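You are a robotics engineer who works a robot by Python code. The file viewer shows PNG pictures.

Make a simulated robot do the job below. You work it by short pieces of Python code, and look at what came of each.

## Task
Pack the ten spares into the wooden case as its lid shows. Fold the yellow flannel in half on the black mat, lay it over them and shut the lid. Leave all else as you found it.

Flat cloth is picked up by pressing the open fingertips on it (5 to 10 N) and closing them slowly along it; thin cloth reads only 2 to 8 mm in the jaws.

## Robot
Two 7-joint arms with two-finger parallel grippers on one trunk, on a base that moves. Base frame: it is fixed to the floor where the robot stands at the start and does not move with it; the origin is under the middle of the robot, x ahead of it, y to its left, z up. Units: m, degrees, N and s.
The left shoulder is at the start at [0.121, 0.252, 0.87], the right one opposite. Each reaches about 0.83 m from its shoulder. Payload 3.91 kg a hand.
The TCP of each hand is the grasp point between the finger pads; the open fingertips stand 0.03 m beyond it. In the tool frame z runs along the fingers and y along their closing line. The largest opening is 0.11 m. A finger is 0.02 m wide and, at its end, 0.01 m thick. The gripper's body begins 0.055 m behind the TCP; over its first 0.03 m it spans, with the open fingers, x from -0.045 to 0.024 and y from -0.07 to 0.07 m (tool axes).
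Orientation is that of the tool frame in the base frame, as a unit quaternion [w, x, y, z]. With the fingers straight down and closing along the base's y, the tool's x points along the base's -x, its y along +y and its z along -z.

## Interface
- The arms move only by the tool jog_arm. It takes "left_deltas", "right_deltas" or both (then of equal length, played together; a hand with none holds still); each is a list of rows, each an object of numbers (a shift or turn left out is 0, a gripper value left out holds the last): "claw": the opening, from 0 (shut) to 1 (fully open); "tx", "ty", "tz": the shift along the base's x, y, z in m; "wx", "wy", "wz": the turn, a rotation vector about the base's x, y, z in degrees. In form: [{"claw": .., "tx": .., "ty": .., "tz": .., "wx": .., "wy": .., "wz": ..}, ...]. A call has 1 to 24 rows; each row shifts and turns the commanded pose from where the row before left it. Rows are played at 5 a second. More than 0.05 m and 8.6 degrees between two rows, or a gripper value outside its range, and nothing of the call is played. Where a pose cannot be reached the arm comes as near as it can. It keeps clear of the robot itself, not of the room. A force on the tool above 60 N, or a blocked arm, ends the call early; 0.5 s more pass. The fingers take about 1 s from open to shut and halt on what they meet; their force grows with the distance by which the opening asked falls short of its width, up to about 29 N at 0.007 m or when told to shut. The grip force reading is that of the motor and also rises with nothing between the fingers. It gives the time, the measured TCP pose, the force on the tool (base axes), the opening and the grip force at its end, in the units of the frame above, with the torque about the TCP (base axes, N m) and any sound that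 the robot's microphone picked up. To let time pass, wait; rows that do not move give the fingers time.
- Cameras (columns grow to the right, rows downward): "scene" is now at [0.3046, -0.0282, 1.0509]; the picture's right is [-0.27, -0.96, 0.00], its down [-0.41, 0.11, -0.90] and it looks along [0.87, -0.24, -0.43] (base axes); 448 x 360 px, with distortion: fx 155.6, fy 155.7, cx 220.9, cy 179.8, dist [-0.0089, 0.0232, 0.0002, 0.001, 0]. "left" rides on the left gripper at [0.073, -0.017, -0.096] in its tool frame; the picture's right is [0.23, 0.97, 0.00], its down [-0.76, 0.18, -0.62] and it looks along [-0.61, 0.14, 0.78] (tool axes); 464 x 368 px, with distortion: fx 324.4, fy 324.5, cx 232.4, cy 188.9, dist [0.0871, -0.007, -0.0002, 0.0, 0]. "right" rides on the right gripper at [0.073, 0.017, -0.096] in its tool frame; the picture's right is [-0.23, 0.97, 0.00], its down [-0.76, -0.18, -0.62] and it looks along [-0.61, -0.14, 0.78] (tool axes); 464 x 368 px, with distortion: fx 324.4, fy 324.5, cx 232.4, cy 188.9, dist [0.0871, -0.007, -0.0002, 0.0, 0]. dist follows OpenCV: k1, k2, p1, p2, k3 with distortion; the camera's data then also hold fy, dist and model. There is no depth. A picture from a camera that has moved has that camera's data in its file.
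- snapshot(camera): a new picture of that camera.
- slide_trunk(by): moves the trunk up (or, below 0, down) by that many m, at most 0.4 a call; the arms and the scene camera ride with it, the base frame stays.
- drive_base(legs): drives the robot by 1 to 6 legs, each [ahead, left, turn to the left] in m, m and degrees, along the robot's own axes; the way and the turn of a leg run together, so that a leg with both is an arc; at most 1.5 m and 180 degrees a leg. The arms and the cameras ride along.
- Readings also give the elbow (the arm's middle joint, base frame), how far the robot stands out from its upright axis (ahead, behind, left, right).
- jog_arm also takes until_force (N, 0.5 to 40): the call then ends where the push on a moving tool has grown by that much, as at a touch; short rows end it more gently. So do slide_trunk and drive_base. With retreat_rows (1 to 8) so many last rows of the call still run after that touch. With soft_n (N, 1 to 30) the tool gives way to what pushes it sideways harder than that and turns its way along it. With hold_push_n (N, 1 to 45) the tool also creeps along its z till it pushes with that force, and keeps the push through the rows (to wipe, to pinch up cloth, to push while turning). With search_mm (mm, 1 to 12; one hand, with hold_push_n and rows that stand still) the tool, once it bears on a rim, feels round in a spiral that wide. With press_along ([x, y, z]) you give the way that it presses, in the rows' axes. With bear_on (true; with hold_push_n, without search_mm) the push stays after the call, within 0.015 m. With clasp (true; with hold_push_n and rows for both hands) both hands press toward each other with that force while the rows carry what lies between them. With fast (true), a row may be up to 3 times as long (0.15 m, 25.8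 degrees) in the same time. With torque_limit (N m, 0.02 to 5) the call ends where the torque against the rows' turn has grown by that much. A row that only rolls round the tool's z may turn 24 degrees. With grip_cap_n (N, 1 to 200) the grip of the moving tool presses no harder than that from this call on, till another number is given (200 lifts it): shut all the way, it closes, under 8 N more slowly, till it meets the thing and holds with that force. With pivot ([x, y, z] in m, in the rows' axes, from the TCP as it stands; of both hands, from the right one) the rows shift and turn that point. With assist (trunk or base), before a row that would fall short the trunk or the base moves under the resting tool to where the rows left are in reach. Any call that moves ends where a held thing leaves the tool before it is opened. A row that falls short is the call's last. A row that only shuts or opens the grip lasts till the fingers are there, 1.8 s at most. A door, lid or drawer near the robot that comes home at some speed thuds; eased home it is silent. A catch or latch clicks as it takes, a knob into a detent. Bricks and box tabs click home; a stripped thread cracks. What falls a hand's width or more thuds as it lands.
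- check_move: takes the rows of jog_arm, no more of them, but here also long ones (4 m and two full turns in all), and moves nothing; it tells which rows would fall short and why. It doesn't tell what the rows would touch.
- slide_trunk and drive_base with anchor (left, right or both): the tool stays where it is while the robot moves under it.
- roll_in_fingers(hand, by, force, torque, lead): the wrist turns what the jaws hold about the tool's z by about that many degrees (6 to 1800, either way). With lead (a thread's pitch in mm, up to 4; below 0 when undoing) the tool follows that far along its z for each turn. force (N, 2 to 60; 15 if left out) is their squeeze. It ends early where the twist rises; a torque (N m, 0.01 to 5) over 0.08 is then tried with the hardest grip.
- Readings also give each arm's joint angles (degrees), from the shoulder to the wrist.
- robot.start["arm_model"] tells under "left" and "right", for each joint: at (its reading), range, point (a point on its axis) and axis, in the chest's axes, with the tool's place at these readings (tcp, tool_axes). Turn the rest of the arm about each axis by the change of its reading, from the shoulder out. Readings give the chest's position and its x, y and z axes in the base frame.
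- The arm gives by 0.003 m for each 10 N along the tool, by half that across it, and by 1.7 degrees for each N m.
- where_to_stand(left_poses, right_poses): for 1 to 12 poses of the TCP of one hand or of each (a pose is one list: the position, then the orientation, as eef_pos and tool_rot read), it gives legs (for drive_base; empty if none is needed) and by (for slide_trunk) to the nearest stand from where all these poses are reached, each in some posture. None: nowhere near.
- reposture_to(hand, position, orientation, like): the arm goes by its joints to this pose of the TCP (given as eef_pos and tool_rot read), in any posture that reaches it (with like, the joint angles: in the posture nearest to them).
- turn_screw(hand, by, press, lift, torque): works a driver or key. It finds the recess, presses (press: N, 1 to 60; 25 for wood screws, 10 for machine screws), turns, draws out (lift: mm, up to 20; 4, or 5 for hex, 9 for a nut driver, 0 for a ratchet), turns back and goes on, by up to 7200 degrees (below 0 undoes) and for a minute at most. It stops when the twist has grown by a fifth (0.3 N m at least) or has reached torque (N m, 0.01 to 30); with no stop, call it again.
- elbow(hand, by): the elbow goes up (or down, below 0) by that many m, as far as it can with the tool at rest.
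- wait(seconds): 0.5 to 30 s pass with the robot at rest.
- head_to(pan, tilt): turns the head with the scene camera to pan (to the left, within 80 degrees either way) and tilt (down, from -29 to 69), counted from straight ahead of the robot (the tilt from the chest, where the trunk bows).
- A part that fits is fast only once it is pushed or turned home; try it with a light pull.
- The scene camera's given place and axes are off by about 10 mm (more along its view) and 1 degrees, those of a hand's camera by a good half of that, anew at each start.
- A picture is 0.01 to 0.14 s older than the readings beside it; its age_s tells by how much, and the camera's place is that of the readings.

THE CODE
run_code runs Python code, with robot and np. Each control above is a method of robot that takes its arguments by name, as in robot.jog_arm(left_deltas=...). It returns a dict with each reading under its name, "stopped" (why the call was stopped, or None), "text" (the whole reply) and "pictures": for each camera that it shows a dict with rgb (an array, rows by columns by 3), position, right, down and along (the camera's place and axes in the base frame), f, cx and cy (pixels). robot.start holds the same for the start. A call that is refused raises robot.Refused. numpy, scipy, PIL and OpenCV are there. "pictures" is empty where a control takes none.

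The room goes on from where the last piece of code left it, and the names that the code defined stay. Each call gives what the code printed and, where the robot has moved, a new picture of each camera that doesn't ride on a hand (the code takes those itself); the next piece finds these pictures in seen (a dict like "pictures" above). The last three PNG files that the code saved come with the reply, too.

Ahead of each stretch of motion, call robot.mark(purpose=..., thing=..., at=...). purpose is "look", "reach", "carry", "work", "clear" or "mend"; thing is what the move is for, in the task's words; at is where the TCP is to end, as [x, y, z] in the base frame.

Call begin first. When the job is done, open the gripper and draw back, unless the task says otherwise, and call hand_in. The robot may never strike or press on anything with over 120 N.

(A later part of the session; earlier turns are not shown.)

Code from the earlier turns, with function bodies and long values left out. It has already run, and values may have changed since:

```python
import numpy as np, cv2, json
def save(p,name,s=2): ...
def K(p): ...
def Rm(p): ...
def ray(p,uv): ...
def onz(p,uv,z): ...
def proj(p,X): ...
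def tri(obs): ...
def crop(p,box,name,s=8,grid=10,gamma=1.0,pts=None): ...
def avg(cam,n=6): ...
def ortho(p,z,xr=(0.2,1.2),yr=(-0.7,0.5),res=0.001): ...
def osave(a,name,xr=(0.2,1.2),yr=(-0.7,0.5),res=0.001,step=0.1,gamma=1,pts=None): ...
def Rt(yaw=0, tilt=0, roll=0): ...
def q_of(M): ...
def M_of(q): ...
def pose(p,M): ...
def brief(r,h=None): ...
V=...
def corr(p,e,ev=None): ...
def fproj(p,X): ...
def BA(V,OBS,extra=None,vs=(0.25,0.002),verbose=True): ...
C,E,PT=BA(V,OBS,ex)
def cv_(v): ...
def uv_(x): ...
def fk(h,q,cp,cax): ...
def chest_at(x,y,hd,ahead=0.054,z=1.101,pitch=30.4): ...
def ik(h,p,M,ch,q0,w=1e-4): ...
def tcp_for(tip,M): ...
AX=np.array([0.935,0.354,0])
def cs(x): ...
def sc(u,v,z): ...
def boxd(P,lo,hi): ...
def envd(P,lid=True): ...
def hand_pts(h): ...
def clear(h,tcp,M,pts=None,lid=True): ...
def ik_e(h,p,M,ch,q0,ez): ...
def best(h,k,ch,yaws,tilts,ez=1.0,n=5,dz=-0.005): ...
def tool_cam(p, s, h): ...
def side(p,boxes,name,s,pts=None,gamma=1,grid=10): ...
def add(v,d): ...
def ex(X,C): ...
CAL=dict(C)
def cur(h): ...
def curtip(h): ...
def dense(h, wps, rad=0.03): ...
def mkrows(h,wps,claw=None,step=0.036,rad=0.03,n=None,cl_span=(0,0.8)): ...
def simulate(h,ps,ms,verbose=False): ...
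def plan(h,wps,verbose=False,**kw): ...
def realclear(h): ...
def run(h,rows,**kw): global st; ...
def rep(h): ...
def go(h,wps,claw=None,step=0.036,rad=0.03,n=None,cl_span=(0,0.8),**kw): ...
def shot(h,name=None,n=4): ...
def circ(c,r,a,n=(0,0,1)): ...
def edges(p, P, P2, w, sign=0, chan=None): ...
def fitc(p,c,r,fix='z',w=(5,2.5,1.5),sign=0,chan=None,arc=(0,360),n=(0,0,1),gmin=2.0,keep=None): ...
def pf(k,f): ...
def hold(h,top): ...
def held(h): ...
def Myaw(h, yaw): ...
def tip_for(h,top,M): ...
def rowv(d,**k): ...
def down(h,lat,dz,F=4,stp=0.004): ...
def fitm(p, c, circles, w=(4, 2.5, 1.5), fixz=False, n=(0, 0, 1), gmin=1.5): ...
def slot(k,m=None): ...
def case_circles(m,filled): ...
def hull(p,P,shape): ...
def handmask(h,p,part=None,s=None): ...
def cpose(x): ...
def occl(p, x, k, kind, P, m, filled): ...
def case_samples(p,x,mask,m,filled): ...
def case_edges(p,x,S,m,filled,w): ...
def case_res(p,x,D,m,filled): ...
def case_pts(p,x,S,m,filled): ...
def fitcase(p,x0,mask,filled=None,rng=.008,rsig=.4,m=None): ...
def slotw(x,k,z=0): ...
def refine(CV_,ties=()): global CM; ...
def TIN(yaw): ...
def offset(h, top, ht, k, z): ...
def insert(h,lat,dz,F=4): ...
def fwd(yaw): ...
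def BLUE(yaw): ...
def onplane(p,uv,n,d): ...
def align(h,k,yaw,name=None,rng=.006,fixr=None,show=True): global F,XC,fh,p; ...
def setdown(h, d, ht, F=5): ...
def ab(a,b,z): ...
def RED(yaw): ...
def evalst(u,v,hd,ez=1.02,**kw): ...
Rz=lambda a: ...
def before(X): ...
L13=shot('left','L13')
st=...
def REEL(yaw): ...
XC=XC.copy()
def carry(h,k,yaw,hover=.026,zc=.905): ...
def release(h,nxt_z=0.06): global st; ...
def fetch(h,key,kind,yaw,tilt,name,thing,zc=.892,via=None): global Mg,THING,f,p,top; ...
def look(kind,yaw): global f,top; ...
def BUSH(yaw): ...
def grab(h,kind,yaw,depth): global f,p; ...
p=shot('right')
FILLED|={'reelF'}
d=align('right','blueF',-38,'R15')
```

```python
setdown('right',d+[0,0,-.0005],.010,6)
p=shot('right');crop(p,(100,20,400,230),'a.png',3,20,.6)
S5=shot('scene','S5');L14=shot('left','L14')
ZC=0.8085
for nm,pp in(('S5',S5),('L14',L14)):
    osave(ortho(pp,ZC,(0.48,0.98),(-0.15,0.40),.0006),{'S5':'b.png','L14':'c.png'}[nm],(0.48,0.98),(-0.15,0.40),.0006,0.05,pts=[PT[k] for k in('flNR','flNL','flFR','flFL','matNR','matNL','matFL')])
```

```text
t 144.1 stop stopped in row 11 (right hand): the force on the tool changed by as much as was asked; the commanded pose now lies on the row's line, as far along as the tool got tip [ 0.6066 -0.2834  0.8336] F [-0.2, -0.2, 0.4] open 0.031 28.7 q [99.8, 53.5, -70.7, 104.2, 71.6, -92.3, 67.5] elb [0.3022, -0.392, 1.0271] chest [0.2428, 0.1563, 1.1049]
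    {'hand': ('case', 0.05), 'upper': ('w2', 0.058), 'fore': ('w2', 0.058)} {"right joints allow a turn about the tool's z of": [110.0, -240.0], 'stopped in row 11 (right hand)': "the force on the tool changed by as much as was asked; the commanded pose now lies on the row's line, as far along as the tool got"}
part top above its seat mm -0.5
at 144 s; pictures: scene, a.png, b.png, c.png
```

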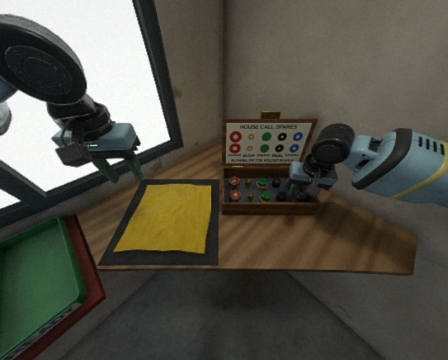

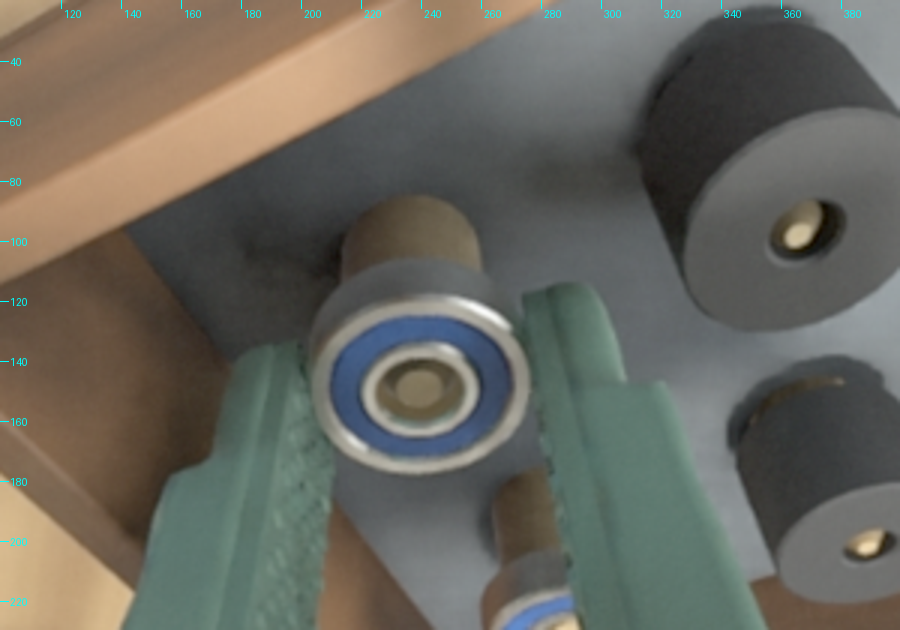

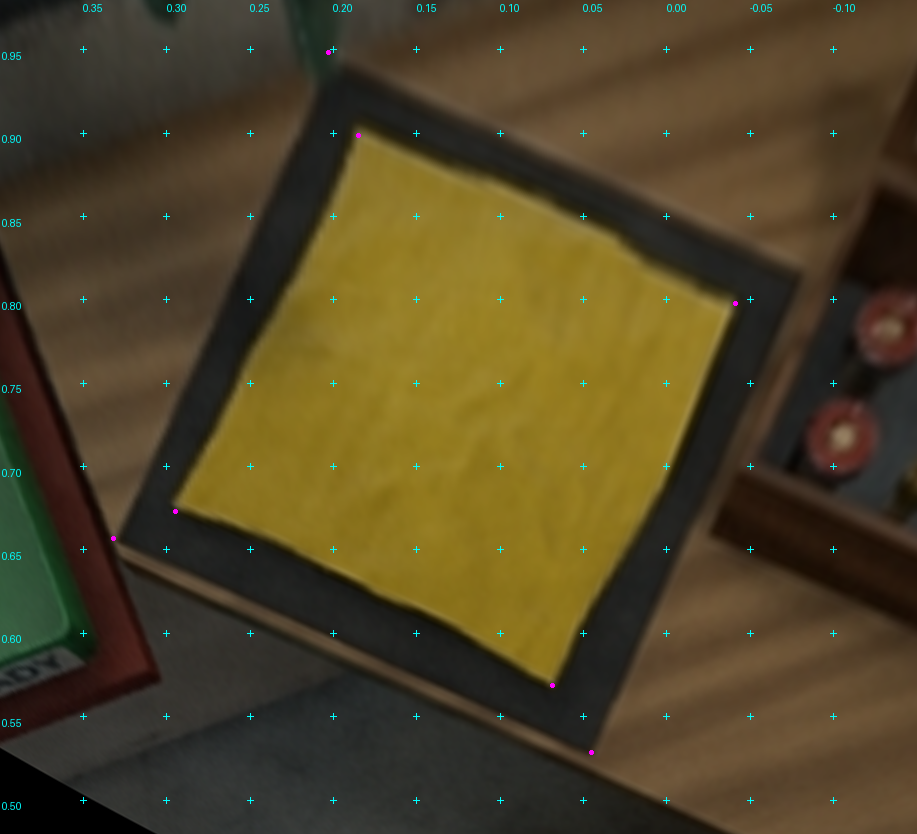

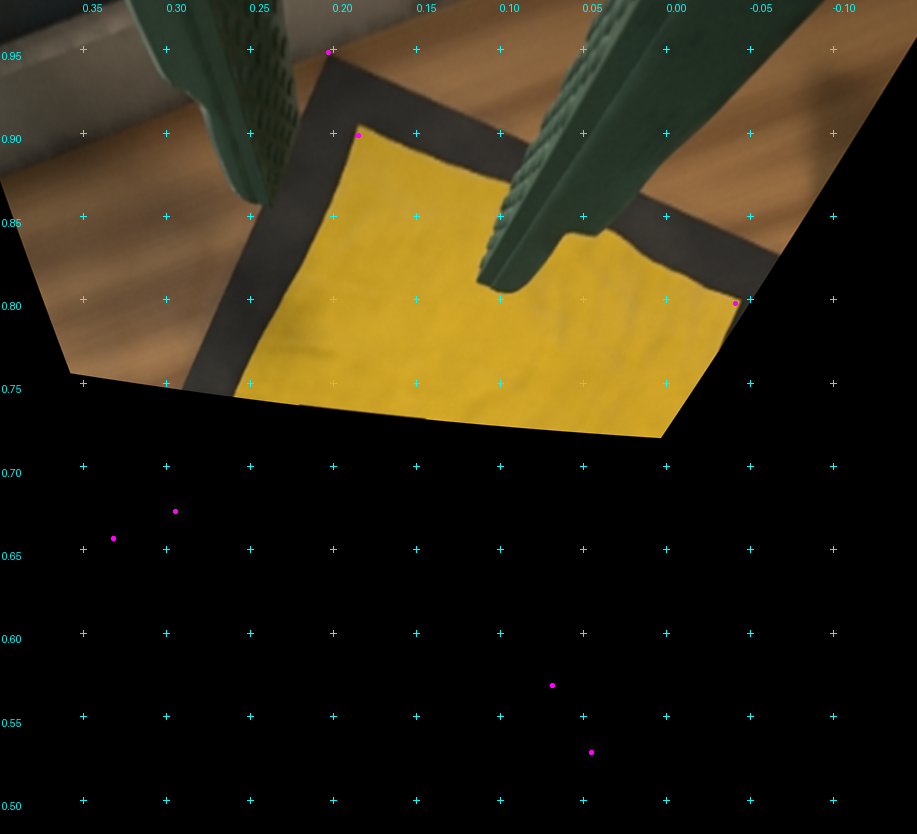

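```python
FILLED|={'blueF'}
def scz(u,v,z): q=sc(u,v,0);q[2]=z;return q
def plan2(wL,wR,n=None,step=.036,rad=.035,clL=None,clR=None,cl_span=(0,.8),check=True):
    if n is None: n=max(len(mkrows('left',wL,step=step,rad=rad)[0]),len(mkrows('right',wR,step=step,rad=rad)[0]))
    out={}
    for h,w,cl in(('left',wL,clL),('right',wR,clR)):
        rows,ps,ms=mkrows(h,w,claw=cl,rad=rad,n=n,cl_span=cl_span);out[h]=(rows,ps,ms);print(h,n,*simulate(h,ps,ms))
    dmin=9
    for pl,ml,pr,mr in zip(*out['left'][1:],*out['right'][1:]):
        A,ra=hand_pts('left');B,rb=hand_pts('right');A=A@ml.T+pl;B=B@mr.T+pr
        dmin=min(dmin,(np.linalg.norm(A[:,None]-B[None],axis=2)-ra[:,None]-rb[None]).min())
    print('hands apart',round(dmin,3))
    if check: print(robot.check_move(left_deltas=out['left'][0],right_deltas=out['right'][0])['text'])
    return out['left'][0],out['right'][0]
def run2(rl,rr,**kw):
    global st
    st=robot.jog_arm(left_deltas=rl,right_deltas=rr,**kw);rep('left');rep('right')
ML=Rt(-7,8);MR=Rt(-40,8)
ZL=0.8075;ZRC=0.7985   # cloth top for each arm
gL=scz(.112,.410,ZL);gR=scz(.113,.221,ZRC)
t0=curtip('right');z=cur('right')[1][:,2]
wL=[(gL-0.045*ML[:,2],ML)]
wR=[(t0-0.05*z,cur('right')[1]),(scz(.06,-.05,.90),Rt(-38,8)),(scz(.085,.17,.895),MR),(gR-0.045*MR[:,2],MR)]
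rl,rr=plan2(wL,wR,clL=.41,clR=.41,cl_span=(.3,.8))
print(clear('left',tcp_for(gL,ML),ML),clear('right',tcp_for(gR+[0,0,.009],MR),MR))
```

```text
left 13 {'hand': ('w1', 0.025, 13), 'upper': ('w1', 0.094, 5), 'fore': ('w1', 0.059, 13), 'fing': ('w1', 0.06, 13)} [ 124.   30. -101.   75.   89.  -77.   57.] [0.67  0.427 1.11 ]
right 13 {'hand': ('case', 0.05, 0), 'upper': ('w2', 0.056, 2), 'fore': ('w2', 0.056, 2), 'fing': ('lid', 0.076, 11)} [110.  -3. -78.  54.  67. -93.  77.] [ 0.505 -0.147  1.044]
hands apart 0.025
every row is in reach
{'hand': ('w1', 0.019)} {'hand': ('case', 0.028)}
at 144 s; pictures: scene
```

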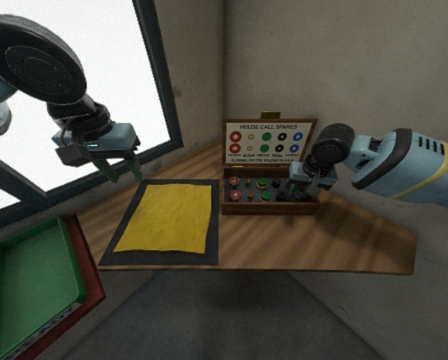

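```python
release('right')
rl,rr=plan2(wL,wR,clL=.41,clR=.41,cl_span=(.3,.8),check=False)
THING='yellow flannel'
robot.mark(purpose='reach',thing=THING,at=list(tcp_for(gL,ML)))
run2(rl,rr)
pL=shot('left','L15');pR=shot('right','R16');S6=shot('scene','S6')
def fingerfoot(tip,M,o): return np.array([(x,s*(o/2+y),0) for x in(-.01,0,.01) for s in(-1,1) for y in(0,.009)])@M.T+tip
crop(pL,(0,0,464,280),'a.png',3,20,1,fproj(pL,fingerfoot(gL,ML,.045)));crop(pR,(0,0,464,280),'b.png',3,20,1,fproj(pR,fingerfoot(gR,MR,.045)))
crop(S6,(200,140,340,230),'c.png',8,10,.7)
```

```text
left 13 {'hand': ('w1', 0.025, 13), 'upper': ('w1', 0.094, 5), 'fore': ('w1', 0.059, 13), 'fing': ('w1', 0.06, 13)} [ 124.   30. -101.   75.   89.  -77.   57.] [0.67  0.427 1.11 ]
right 13 {'hand': ('case', 0.05, 0), 'upper': ('w2', 0.056, 2), 'fore': ('w2', 0.056, 2), 'fing': ('lid', 0.075, 12)} [110.  -3. -78.  54.  67. -93.  77.] [ 0.505 -0.147  1.044]
hands apart 0.025
t 147.7 stop None tip [0.8661 0.1659 0.8518] F [-0.2, 0.2, -0.4] open 0.0443 0.1 q [123.6, 29.3, -100.8, 74.4, 88.8, -77.9, 56.8] elb [0.6699, 0.426, 1.1092] chest [0.2424, 0.1565, 1.1058]
    {'hand': ('w1', 0.025), 'upper': ('w1', 0.098), 'fore': ('w1', 0.059)} {"left joints allow a turn about the tool's z of": [220.0, -110.0], "right joints allow a turn about the tool's z of": [100.0, -250.0]}
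t 147.7 stop None tip [ 0.7899 -0.0032  0.8426] F [-0.2, -0.2, -0.2] open 0.0461 0.0 q [109.4, -3.3, -76.1, 53.8, 65.3, -93.5, 75.7] elb [0.505, -0.1449, 1.0421] chest [0.2424, 0.1565, 1.1058]
    {'hand': ('lid', 0.061), 'upper': ('case', 0.121), 'fore': ('lid', 0.092)} {"left joints allow a turn about the tool's z of": [220.0, -110.0], "right joints allow a turn about the tool's z of": [100.0, -250.0]}
at 148 s; pictures: scene, a.png, b.png, c.png
```

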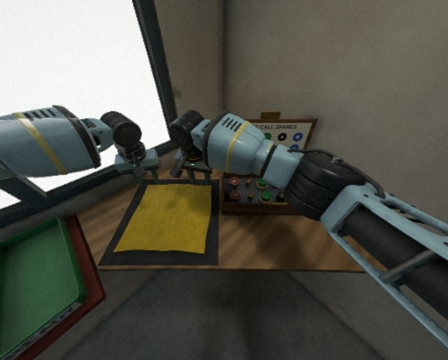

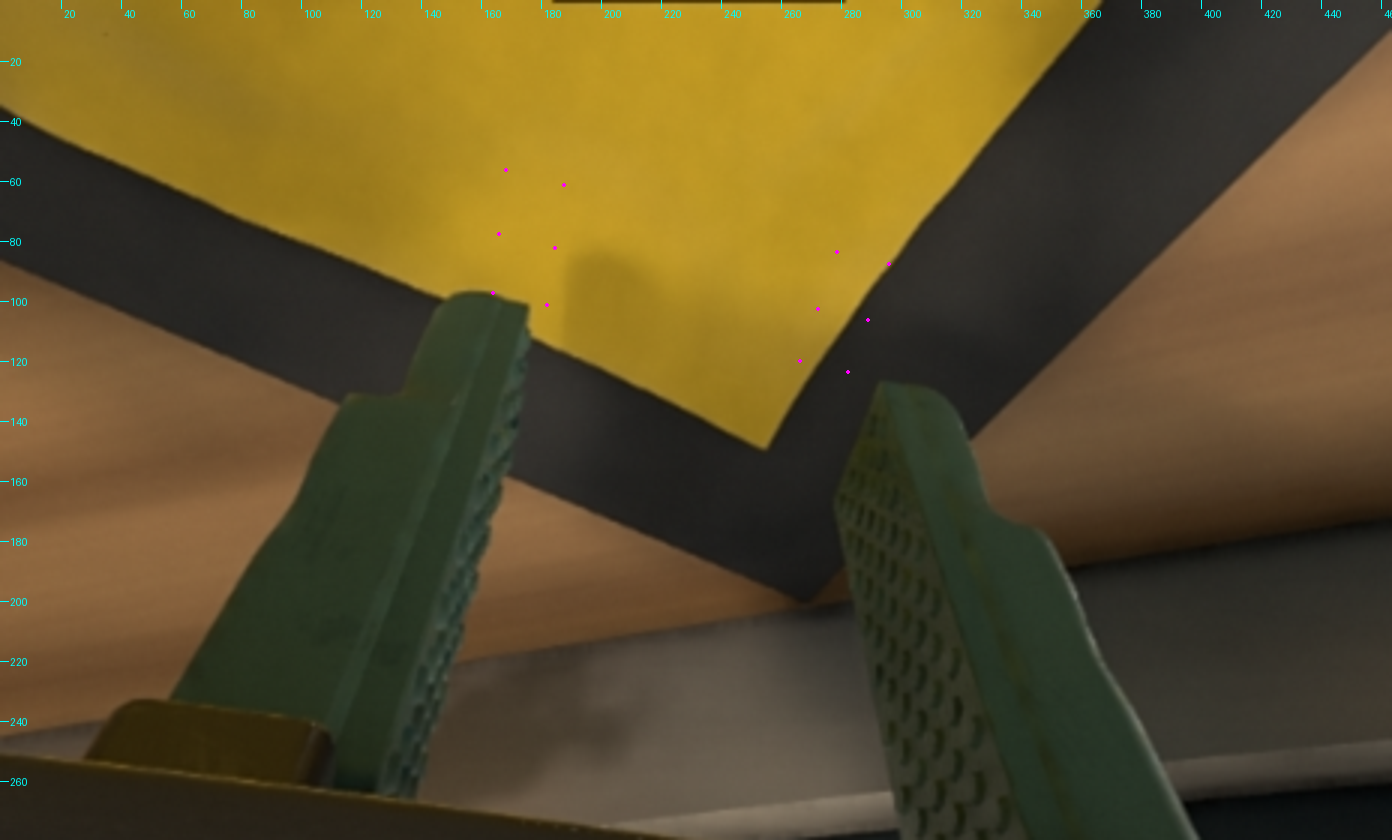

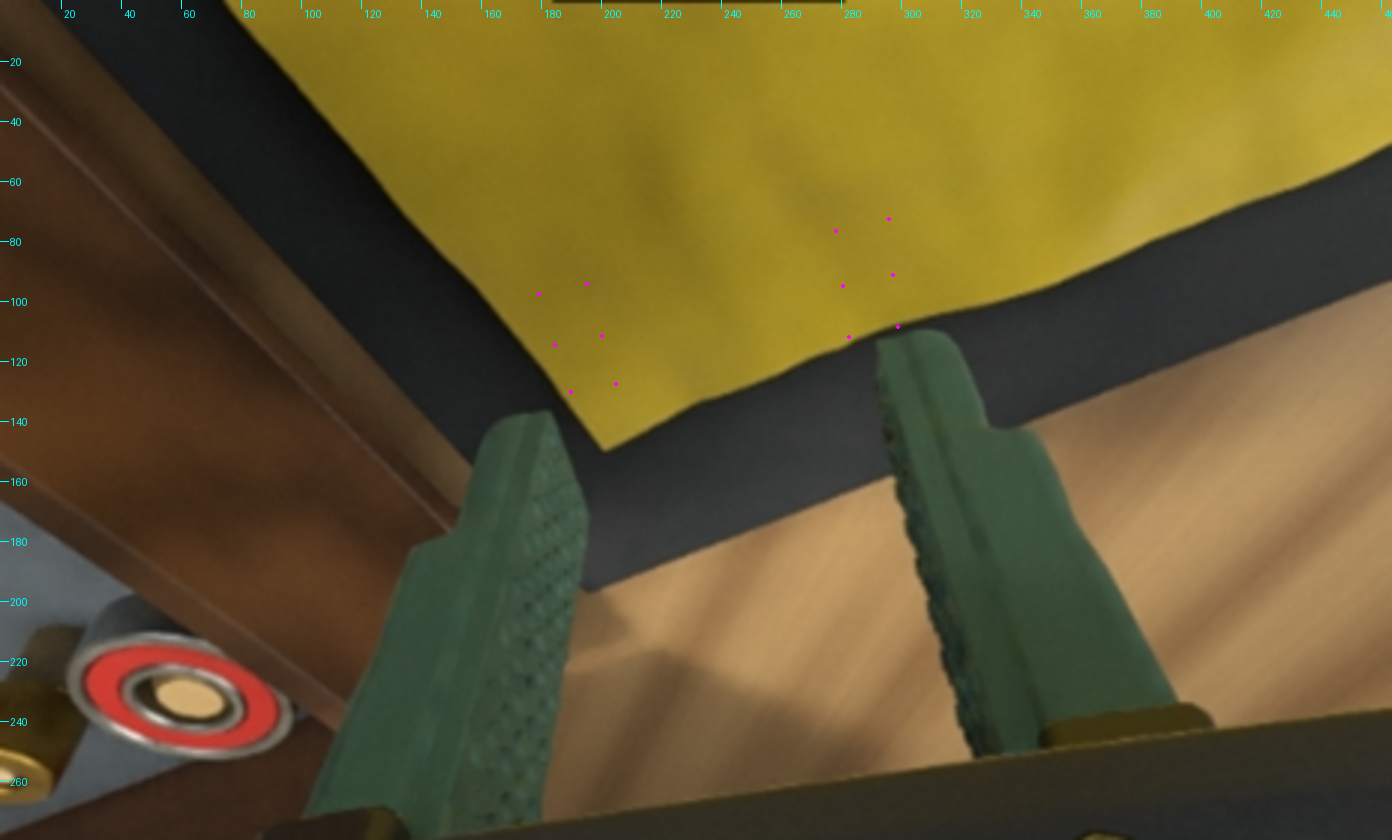

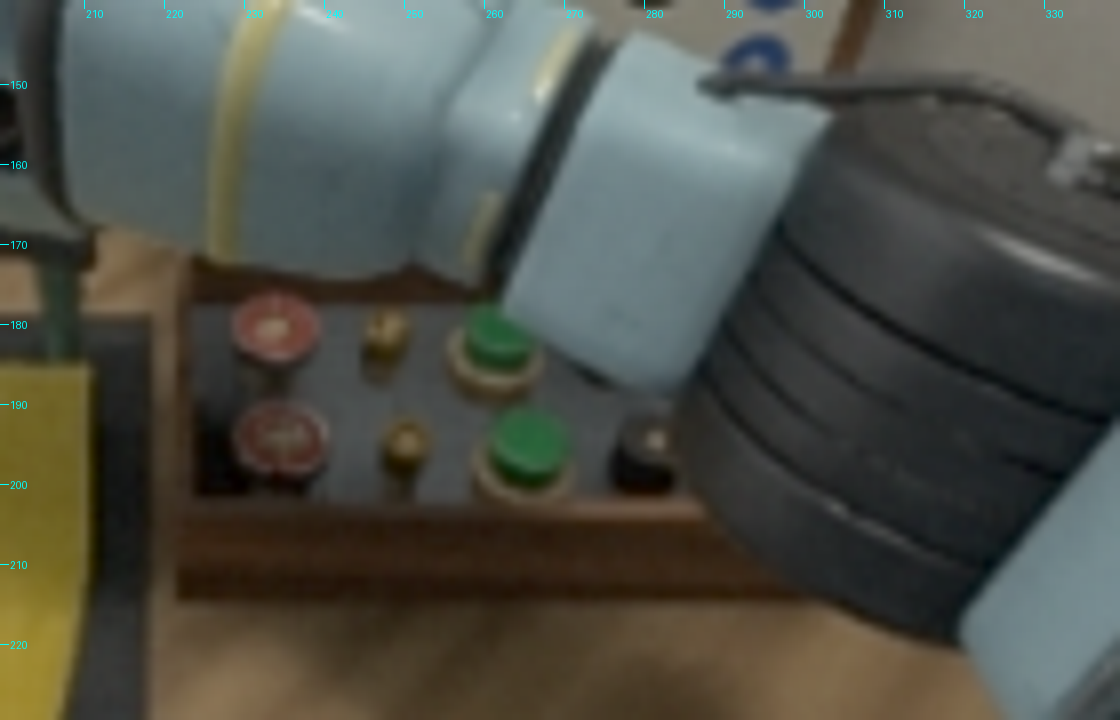

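```python
print(st['clock'],curtip('left'),curtip('right'))
print('FL tri',*tri([(pL,(255,149.5)),(L13,(251.5,168.5))]),'mat',*tri([(pL,(268,200.7)),(L13,(268,192.5))]))
R11=corr(V['R11'][1],CAL['right'])
print('FR tri',*tri([(pR,(201.3,150)),(R11,(378.7,136.2))]))
for z in(.807,.811): print(z,cs(onz(pL,[(255,149.5),(177,113),(140,97),(80,72),(285,101),(305,74),(340,32)],z))[:,:2].round(4).tolist())
for z in(.798,.802): print(z,cs(onz(pR,[(201.3,150),(232,134),(290,109.5),(350,95),(182,123),(157,94),(120,53)],z))[:,:2].round(4).tolist())
print('mat corners',cs(onz(pL,(268,200.7),.805)),cs(onz(pR,(195.5,197.5),.796)))
print('wall',onz(pL,[(160,220),(280,200),(420,180)],.803)@AX)
```

```text
147.7 [0.8661 0.1659 0.8518] [ 0.7899 -0.0032  0.8426]
FL tri [0.9149 0.1856 0.7973] [array([0. , 0.2]), array([-0. , -0.1])] mat [0.9617 0.2037 0.7948] [array([ 0.6, -1.4]), array([-0.2,  0.9])]
FR tri [ 0.7938 -0.0423  0.8065] [array([0.2, 1.2]), array([ 0.1, -1.1])]
0.807 [[0.1357, 0.4415], [0.1371, 0.3925], [0.1385, 0.3728], [0.1411, 0.3446], [0.1014, 0.4368], [0.0852, 0.436], [0.0633, 0.4365]]
0.811 [[0.133, 0.4396], [0.1344, 0.3919], [0.1358, 0.3727], [0.1384, 0.3453], [0.0997, 0.435], [0.0839, 0.4343], [0.0626, 0.4347]]
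0.798 [[0.1309, 0.1853], [0.1294, 0.2077], [0.1304, 0.244], [0.1379, 0.2754], [0.1088, 0.1859], [0.0874, 0.1846], [0.0622, 0.1823]]
0.802 [[0.1283, 0.1871], [0.1268, 0.209], [0.1278, 0.2444], [0.135, 0.275], [0.1067, 0.1878], [0.0859, 0.1864], [0.0612, 0.1842]]
mat corners [[0.17   0.4756 0.002 ]] [[ 0.1678  0.1576 -0.007 ]]
wall [0.9668 0.9648 0.9655]
at 148 s; pictures: none, as the robot has not moved
```

```python
gL=scz(.121,.405,ZL+.007);gR=scz(.117,.2195,ZRC+.007)
rl,rr=plan2([(gL,ML)],[(gR,MR)],n=4,check=False)
robot.mark(purpose='reach',thing=THING,at=list(tcp_for(gL,ML)))
run2(rl,rr)
robot.mark(purpose='work',thing=THING,at=list(tcp_for(gL-[0,0,.006],ML)))
def pinch_rows(c0,n=9): return [{'claw':c0}]*5+[{'claw':float(c)} for c in np.linspace(c0,0,n+1)[1:]]+[{'claw':0.0}]
pr=pinch_rows(.41)
run2(pr,pr,hold_push_n=7,press_along=[0,0,-1])
pL=shot('left');pR=shot('right');crop(pL,(0,0,464,280),'a.png',3,20,.8);crop(pR,(0,0,464,280),'b.png',3,20,.8)
```

```text
left 4 {'hand': ('w1', 0.017, 4), 'upper': ('w1', 0.098, 0), 'fore': ('w1', 0.05, 4), 'fing': ('w1', 0.052, 4)} [ 120.   26. -102.   68.   88.  -74.   55.] [0.671 0.407 1.089]
right 4 {'hand': ('case', 0.026, 4), 'upper': ('case', 0.11, 4), 'fore': ('lid', 0.078, 4), 'fing': ('lid', 0.072, 4)} [107.  -4. -78.  49.  64. -89.  74.] [ 0.503 -0.138  1.026]
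hands apart 0.025
t 148.7 stop None tip [0.8785 0.1567 0.8148] F [-0.5, 0.3, -0.1] open 0.0443 0.0 q [119.5, 26.4, -100.9, 68.7, 86.8, -74.6, 54.9] elb [0.6708, 0.4081, 1.0868] chest [0.2426, 0.1565, 1.1058]
    {'hand': ('w1', 0.017), 'upper': ('w1', 0.103), 'fore': ('w1', 0.051)} {"left joints allow a turn about the tool's z of": [220.0, -110.0], "right joints allow a turn about the tool's z of": [100.0, -240.0]}
t 148.7 stop None tip [ 0.7986 -0.0098  0.805 ] F [-0.1, -0.3, -0.4] open 0.0461 0.0 q [106.4, -4.3, -76.9, 49.5, 62.9, -89.1, 74.1] elb [0.503, -0.138, 1.025] chest [0.2426, 0.1565, 1.1058]
    {'hand': ('case', 0.026), 'upper': ('case', 0.109), 'fore': ('lid', 0.078)} {"left joints allow a turn about the tool's z of": [220.0, -110.0], "right joints allow a turn about the tool's z of": [100.0, -240.0]}
t 153.7 stop None tip [0.8773 0.1559 0.8109] F [-0.2, -0.6, 6.2] open 0.0 22.8 q [118.9, 26.4, -100.6, 68.9, 86.1, -74.2, 55.3] elb [0.6712, 0.4081, 1.084] chest [0.2415, 0.1565, 1.1059]
    {'hand': ('w1', 0.019), 'upper': ('w1', 0.104), 'fore': ('w1', 0.053)} {'left_mean force': [0.26, 0.27, 6.33], 'right_mean force': [-1.13, -1.03, 6.21], "left joints allow a turn about the tool's z of": [220.0, -120.0], "right joints allow a turn about the tool's z of": [100.0, -240.0]}
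t 153.7 stop None tip [ 0.7985 -0.0094  0.7997] F [-1.3, 0.3, 6.8] open 0.0018 29.2 q [105.8, -4.6, -76.8, 48.9, 62.1, -88.5, 73.9] elb [0.502, -0.1361, 1.021] chest [0.2415, 0.1565, 1.1059]
    {'hand': ('case', 0.021), 'upper': ('case', 0.107), 'fore': ('lid', 0.079)} {'left_mean force': [0.26, 0.27, 6.33], 'right_mean force': [-1.13, -1.03, 6.21], "left joints allow a turn about the tool's z of": [220.0, -120.0], "right joints allow a turn about the tool's z of": [100.0, -240.0]}
at 154 s; pictures: scene, a.png, b.png
```

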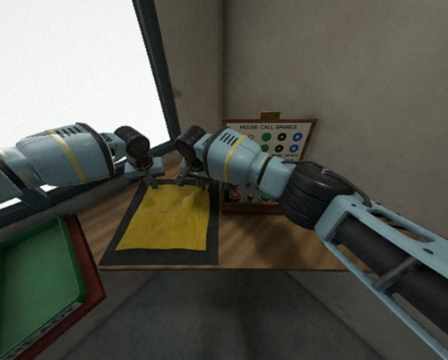

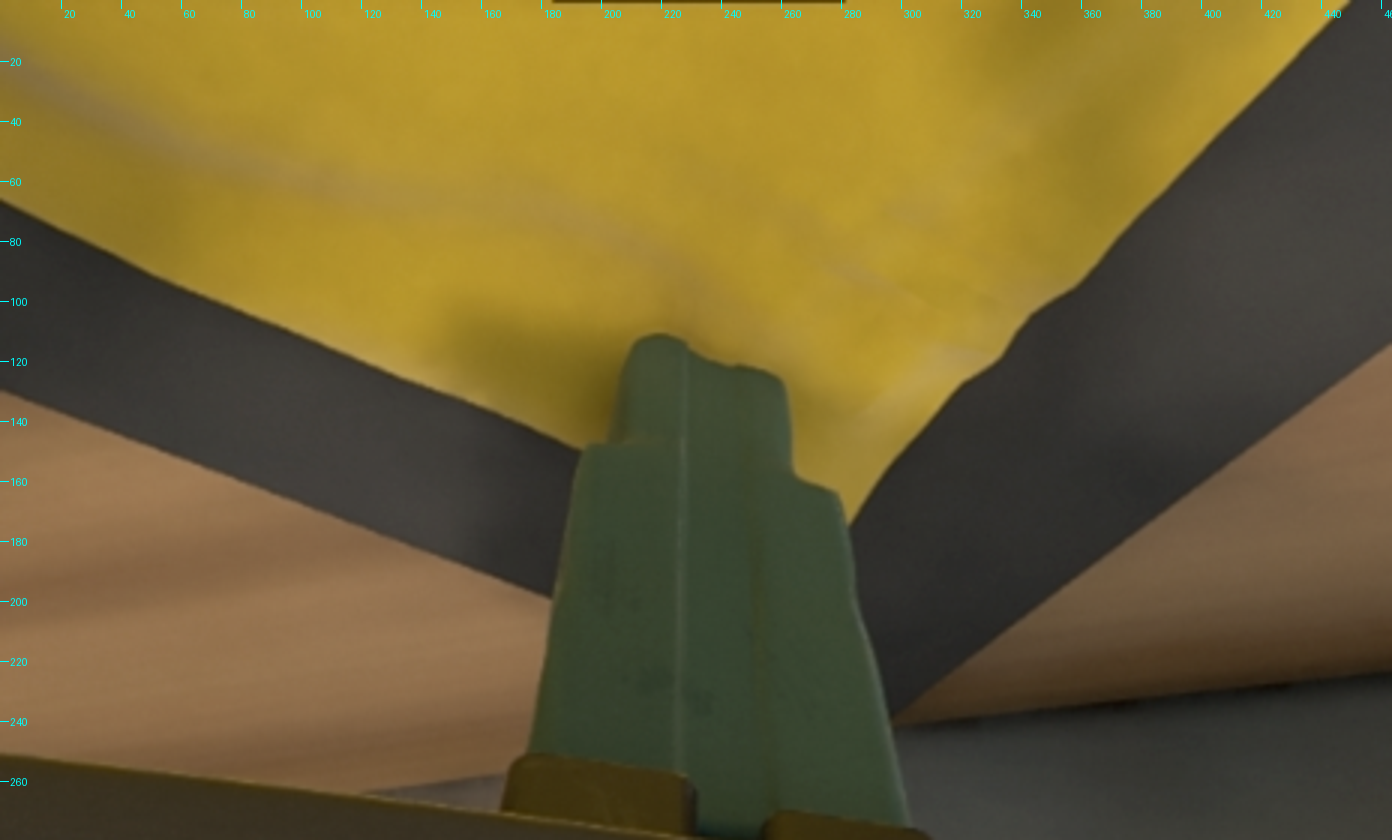

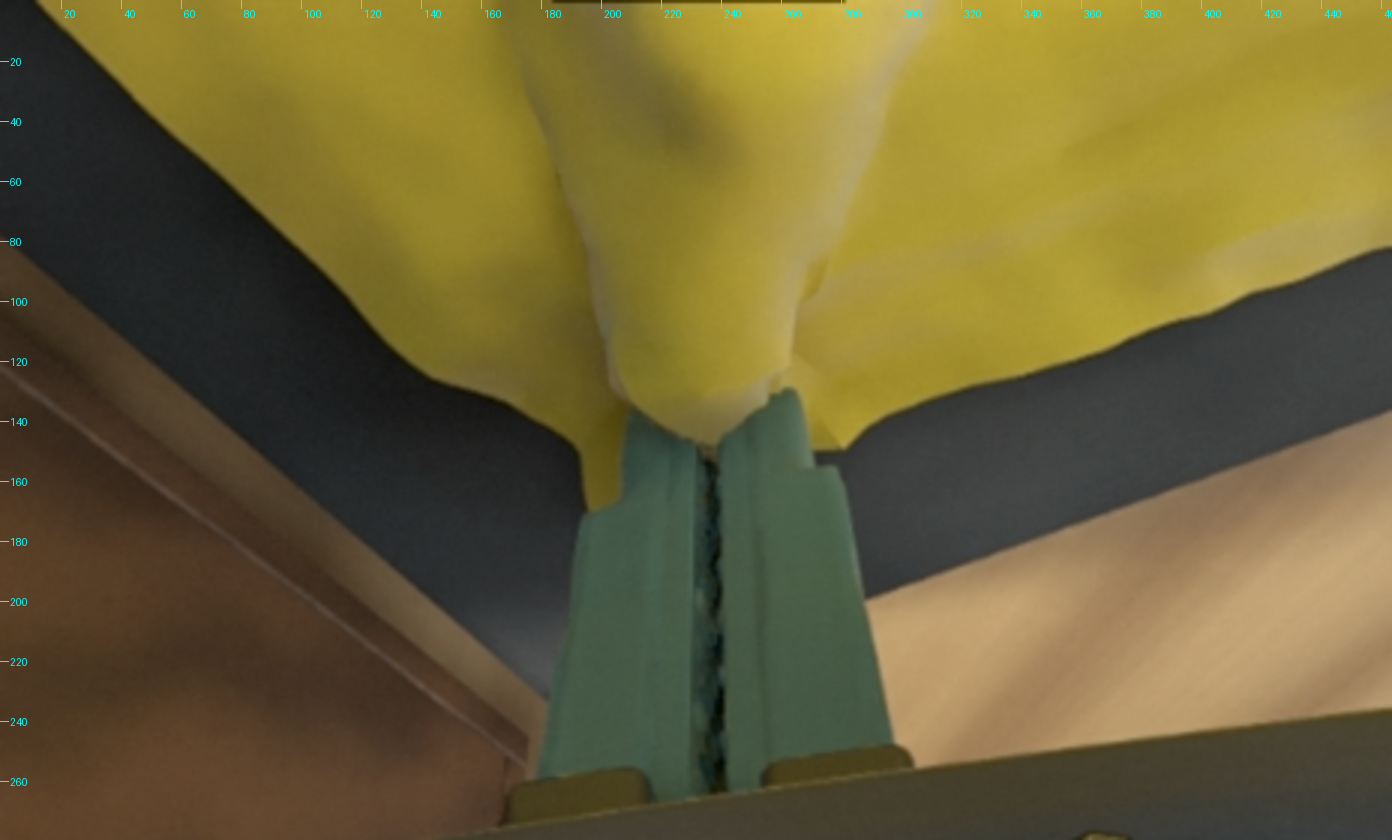

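```python
print('side edge',cs(onz(pL,[(283,173),(296,155),(320,127),(360,95),(400,48),(448,0)],.809))[:,:2].round(4).tolist())
print('far edge',cs(onz(pL,[(192,149),(150,132),(100,112),(50,91),(0,66)],.809))[:,:2].round(4).tolist())
print('tip',cs(curtip('left')),cs(curtip('right')))
print('right side edge',cs(onz(pR,[(195,168),(190,146),(143,125),(115,97),(60,47),(12,0)],.80))[:,:2].round(4).tolist())
print('right far edge',cs(onz(pR,[(281,149),(295,138),(350,122),(410,100),(464,82)],.80))[:,:2].round(4).tolist())
S7=shot('scene');crop(S7,(95,150,235,275),'a.png',9,10,.7)
```

```text
side edge [[0.1263, 0.4346], [0.115, 0.4327], [0.0991, 0.4314], [0.0817, 0.4338], [0.0642, 0.4318], [0.0493, 0.4318]]
far edge [[0.1356, 0.394], [0.1367, 0.376], [0.1381, 0.357], [0.1389, 0.3401], [0.1381, 0.3251]]
tip [[0.1203 0.4037 0.0079]] [[ 0.1168  0.2207 -0.0033]]
right side edge [[0.1183, 0.1954], [0.1062, 0.2007], [0.0876, 0.1902], [0.0727, 0.1894], [0.0506, 0.1869], [0.035, 0.1861]]
right far edge [[0.1282, 0.235], [0.1256, 0.2426], [0.1296, 0.2654], [0.1313, 0.288], [0.1336, 0.306]]
at 154 s; pictures: a.png
```

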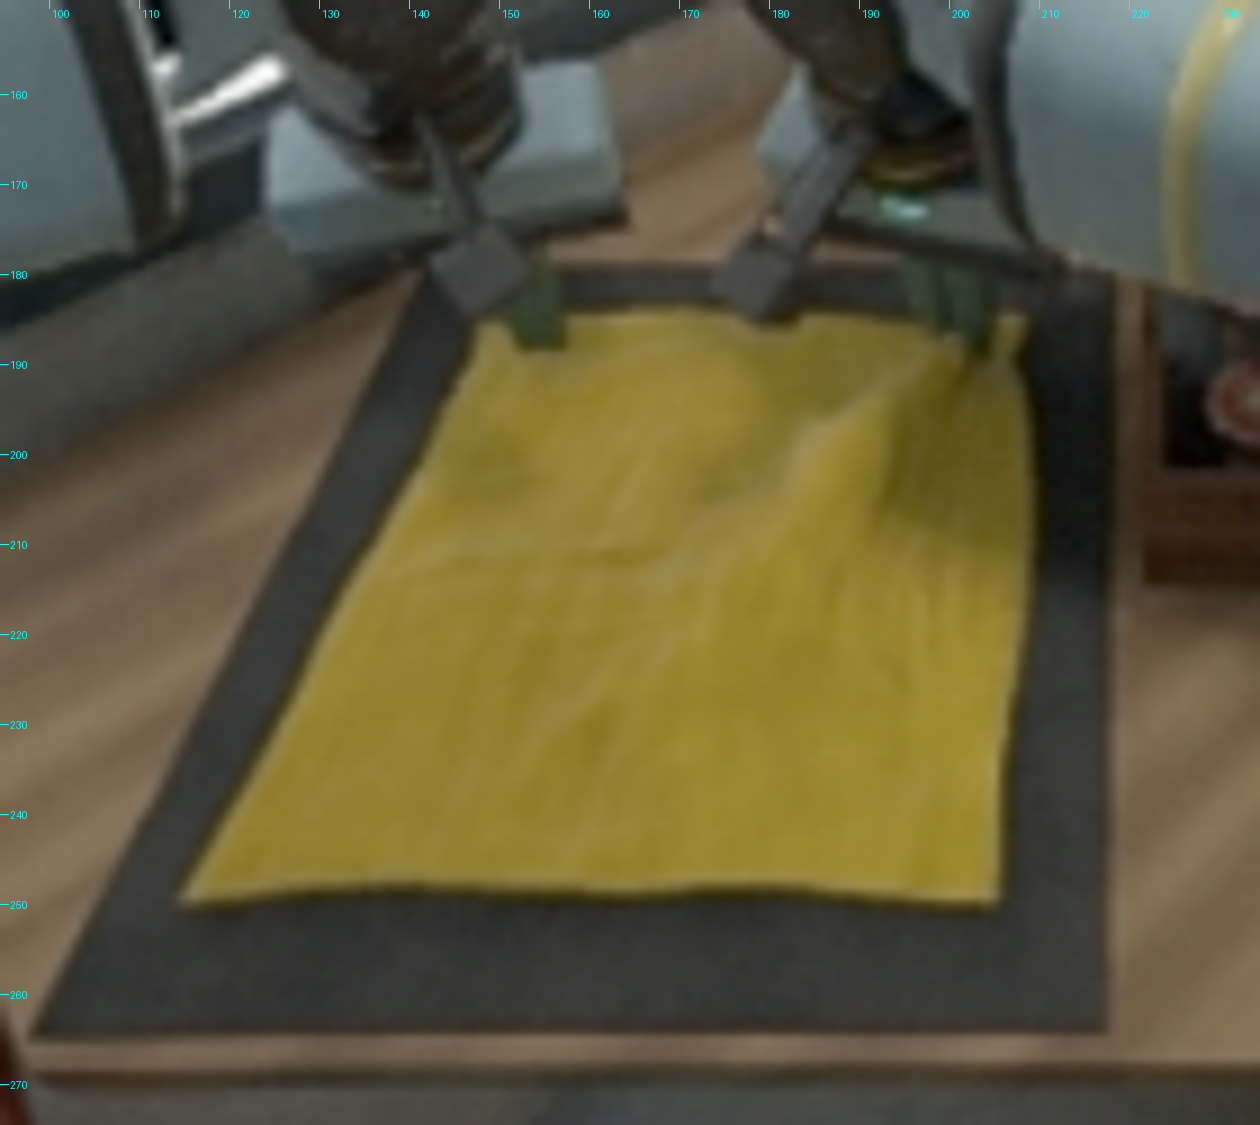

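```python
ML=Rt(-14,5);t0=curtip('left');gL=scz(.119,.392,t0[2]+.004)
robot.mark(purpose='mend',thing=THING,at=list(tcp_for(gL,ML)))
rows,ps,ms=mkrows('left',[(t0+[0,0,.011],Rt(-9,7)),(gL+[0,0,.007],ML),(gL,ML)],n=6,rad=.008)
for i,r_ in enumerate(rows): r_['claw']=0.0 if i==0 else 0.455
print(simulate('left',ps,ms))
run('left',rows)
pL=shot('left');crop(pL,(0,0,464,280),'a.png',3,20,.8,fproj(pL,fingerfoot(gL-[0,0,.004],ML,.05)))
```

```text
({'hand': ('w1', 0.016, 2), 'upper': ('w1', 0.104, 0), 'fore': ('w1', 0.048, 2), 'fing': ('w1', 0.064, 0)}, array([119.,  24., -99.,  65.,  90., -77.,  46.]), array([0.671, 0.395, 1.084]))
t 155.2 stop None tip [0.8711 0.1464 0.8111] F [0.2, 0.3, -0.1] open 0.0497 0.1 q [118.0, 24.0, -99.0, 64.5, 89.4, -77.1, 45.2] elb [0.672, 0.3939, 1.0802] chest [0.2419, 0.1565, 1.1059]
    {'hand': ('w1', 0.017), 'upper': ('w1', 0.108), 'fore': ('w1', 0.048)} {"left joints allow a turn about the tool's z of": [210.0, -120.0]}
at 155 s; pictures: scene, a.png
```

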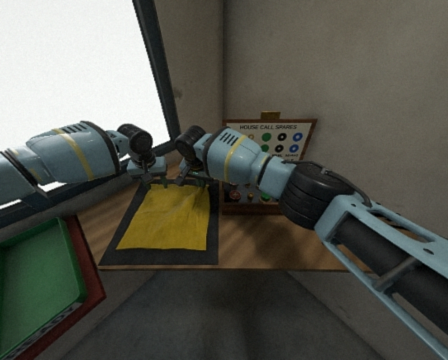

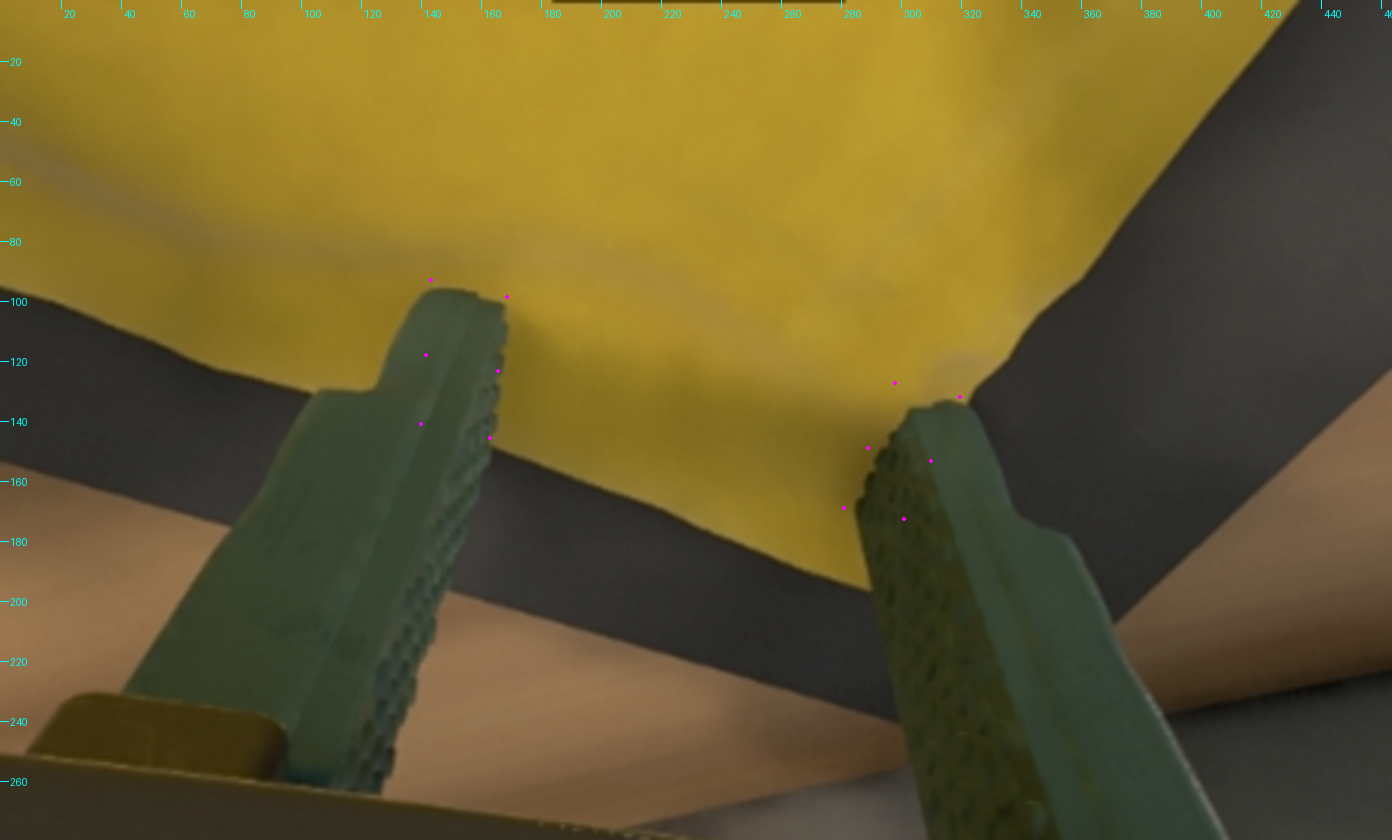

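```python
ya=cur('left')[1][:,1]*[1,1,0]
robot.mark(purpose='work',thing=THING,at=list(cur('left')[0]-0.018*ya))
rows=[{'claw':.455}]*5+[rowv(-0.0018*ya,claw=float(c)) for c in np.linspace(.455,0,11)[1:]]+[{'claw':0.0}]
run('left',rows,hold_push_n=9,press_along=[0,0,-1]);rep('right')
pL=shot('left');crop(pL,(0,0,464,280),'a.png',3,20,.8)
S7=shot('scene');crop(S7,(95,150,235,275),'b.png',8,10,.7)
```

```text
t 158.6 stop None tip [0.8687 0.1323 0.8107] F [-0.1, 5.3, 8.4] open 0.0025 29.3 q [117.7, 21.5, -98.6, 62.7, 88.6, -77.7, 46.0] elb [0.6712, 0.38, 1.078] chest [0.2411, 0.1571, 1.106]
    {'hand': ('w1', 0.026), 'upper': ('w1', 0.114), 'fore': ('w1', 0.057)} {"left joints allow a turn about the tool's z of": [210.0, -120.0]}
t 158.6 stop None tip [ 0.7986 -0.0095  0.7997] F [-1.4, -1.1, 7.3] open 0.0018 29.0 q [105.8, -4.6, -76.9, 48.9, 62.1, -88.5, 73.8] elb [0.502, -0.1361, 1.021] chest [0.2411, 0.1571, 1.106]
    {'hand': ('case', 0.022), 'upper': ('case', 0.108), 'fore': ('lid', 0.08)} {"left joints allow a turn about the tool's z of": [210.0, -120.0]}
at 159 s; pictures: scene, a.png, b.png
```

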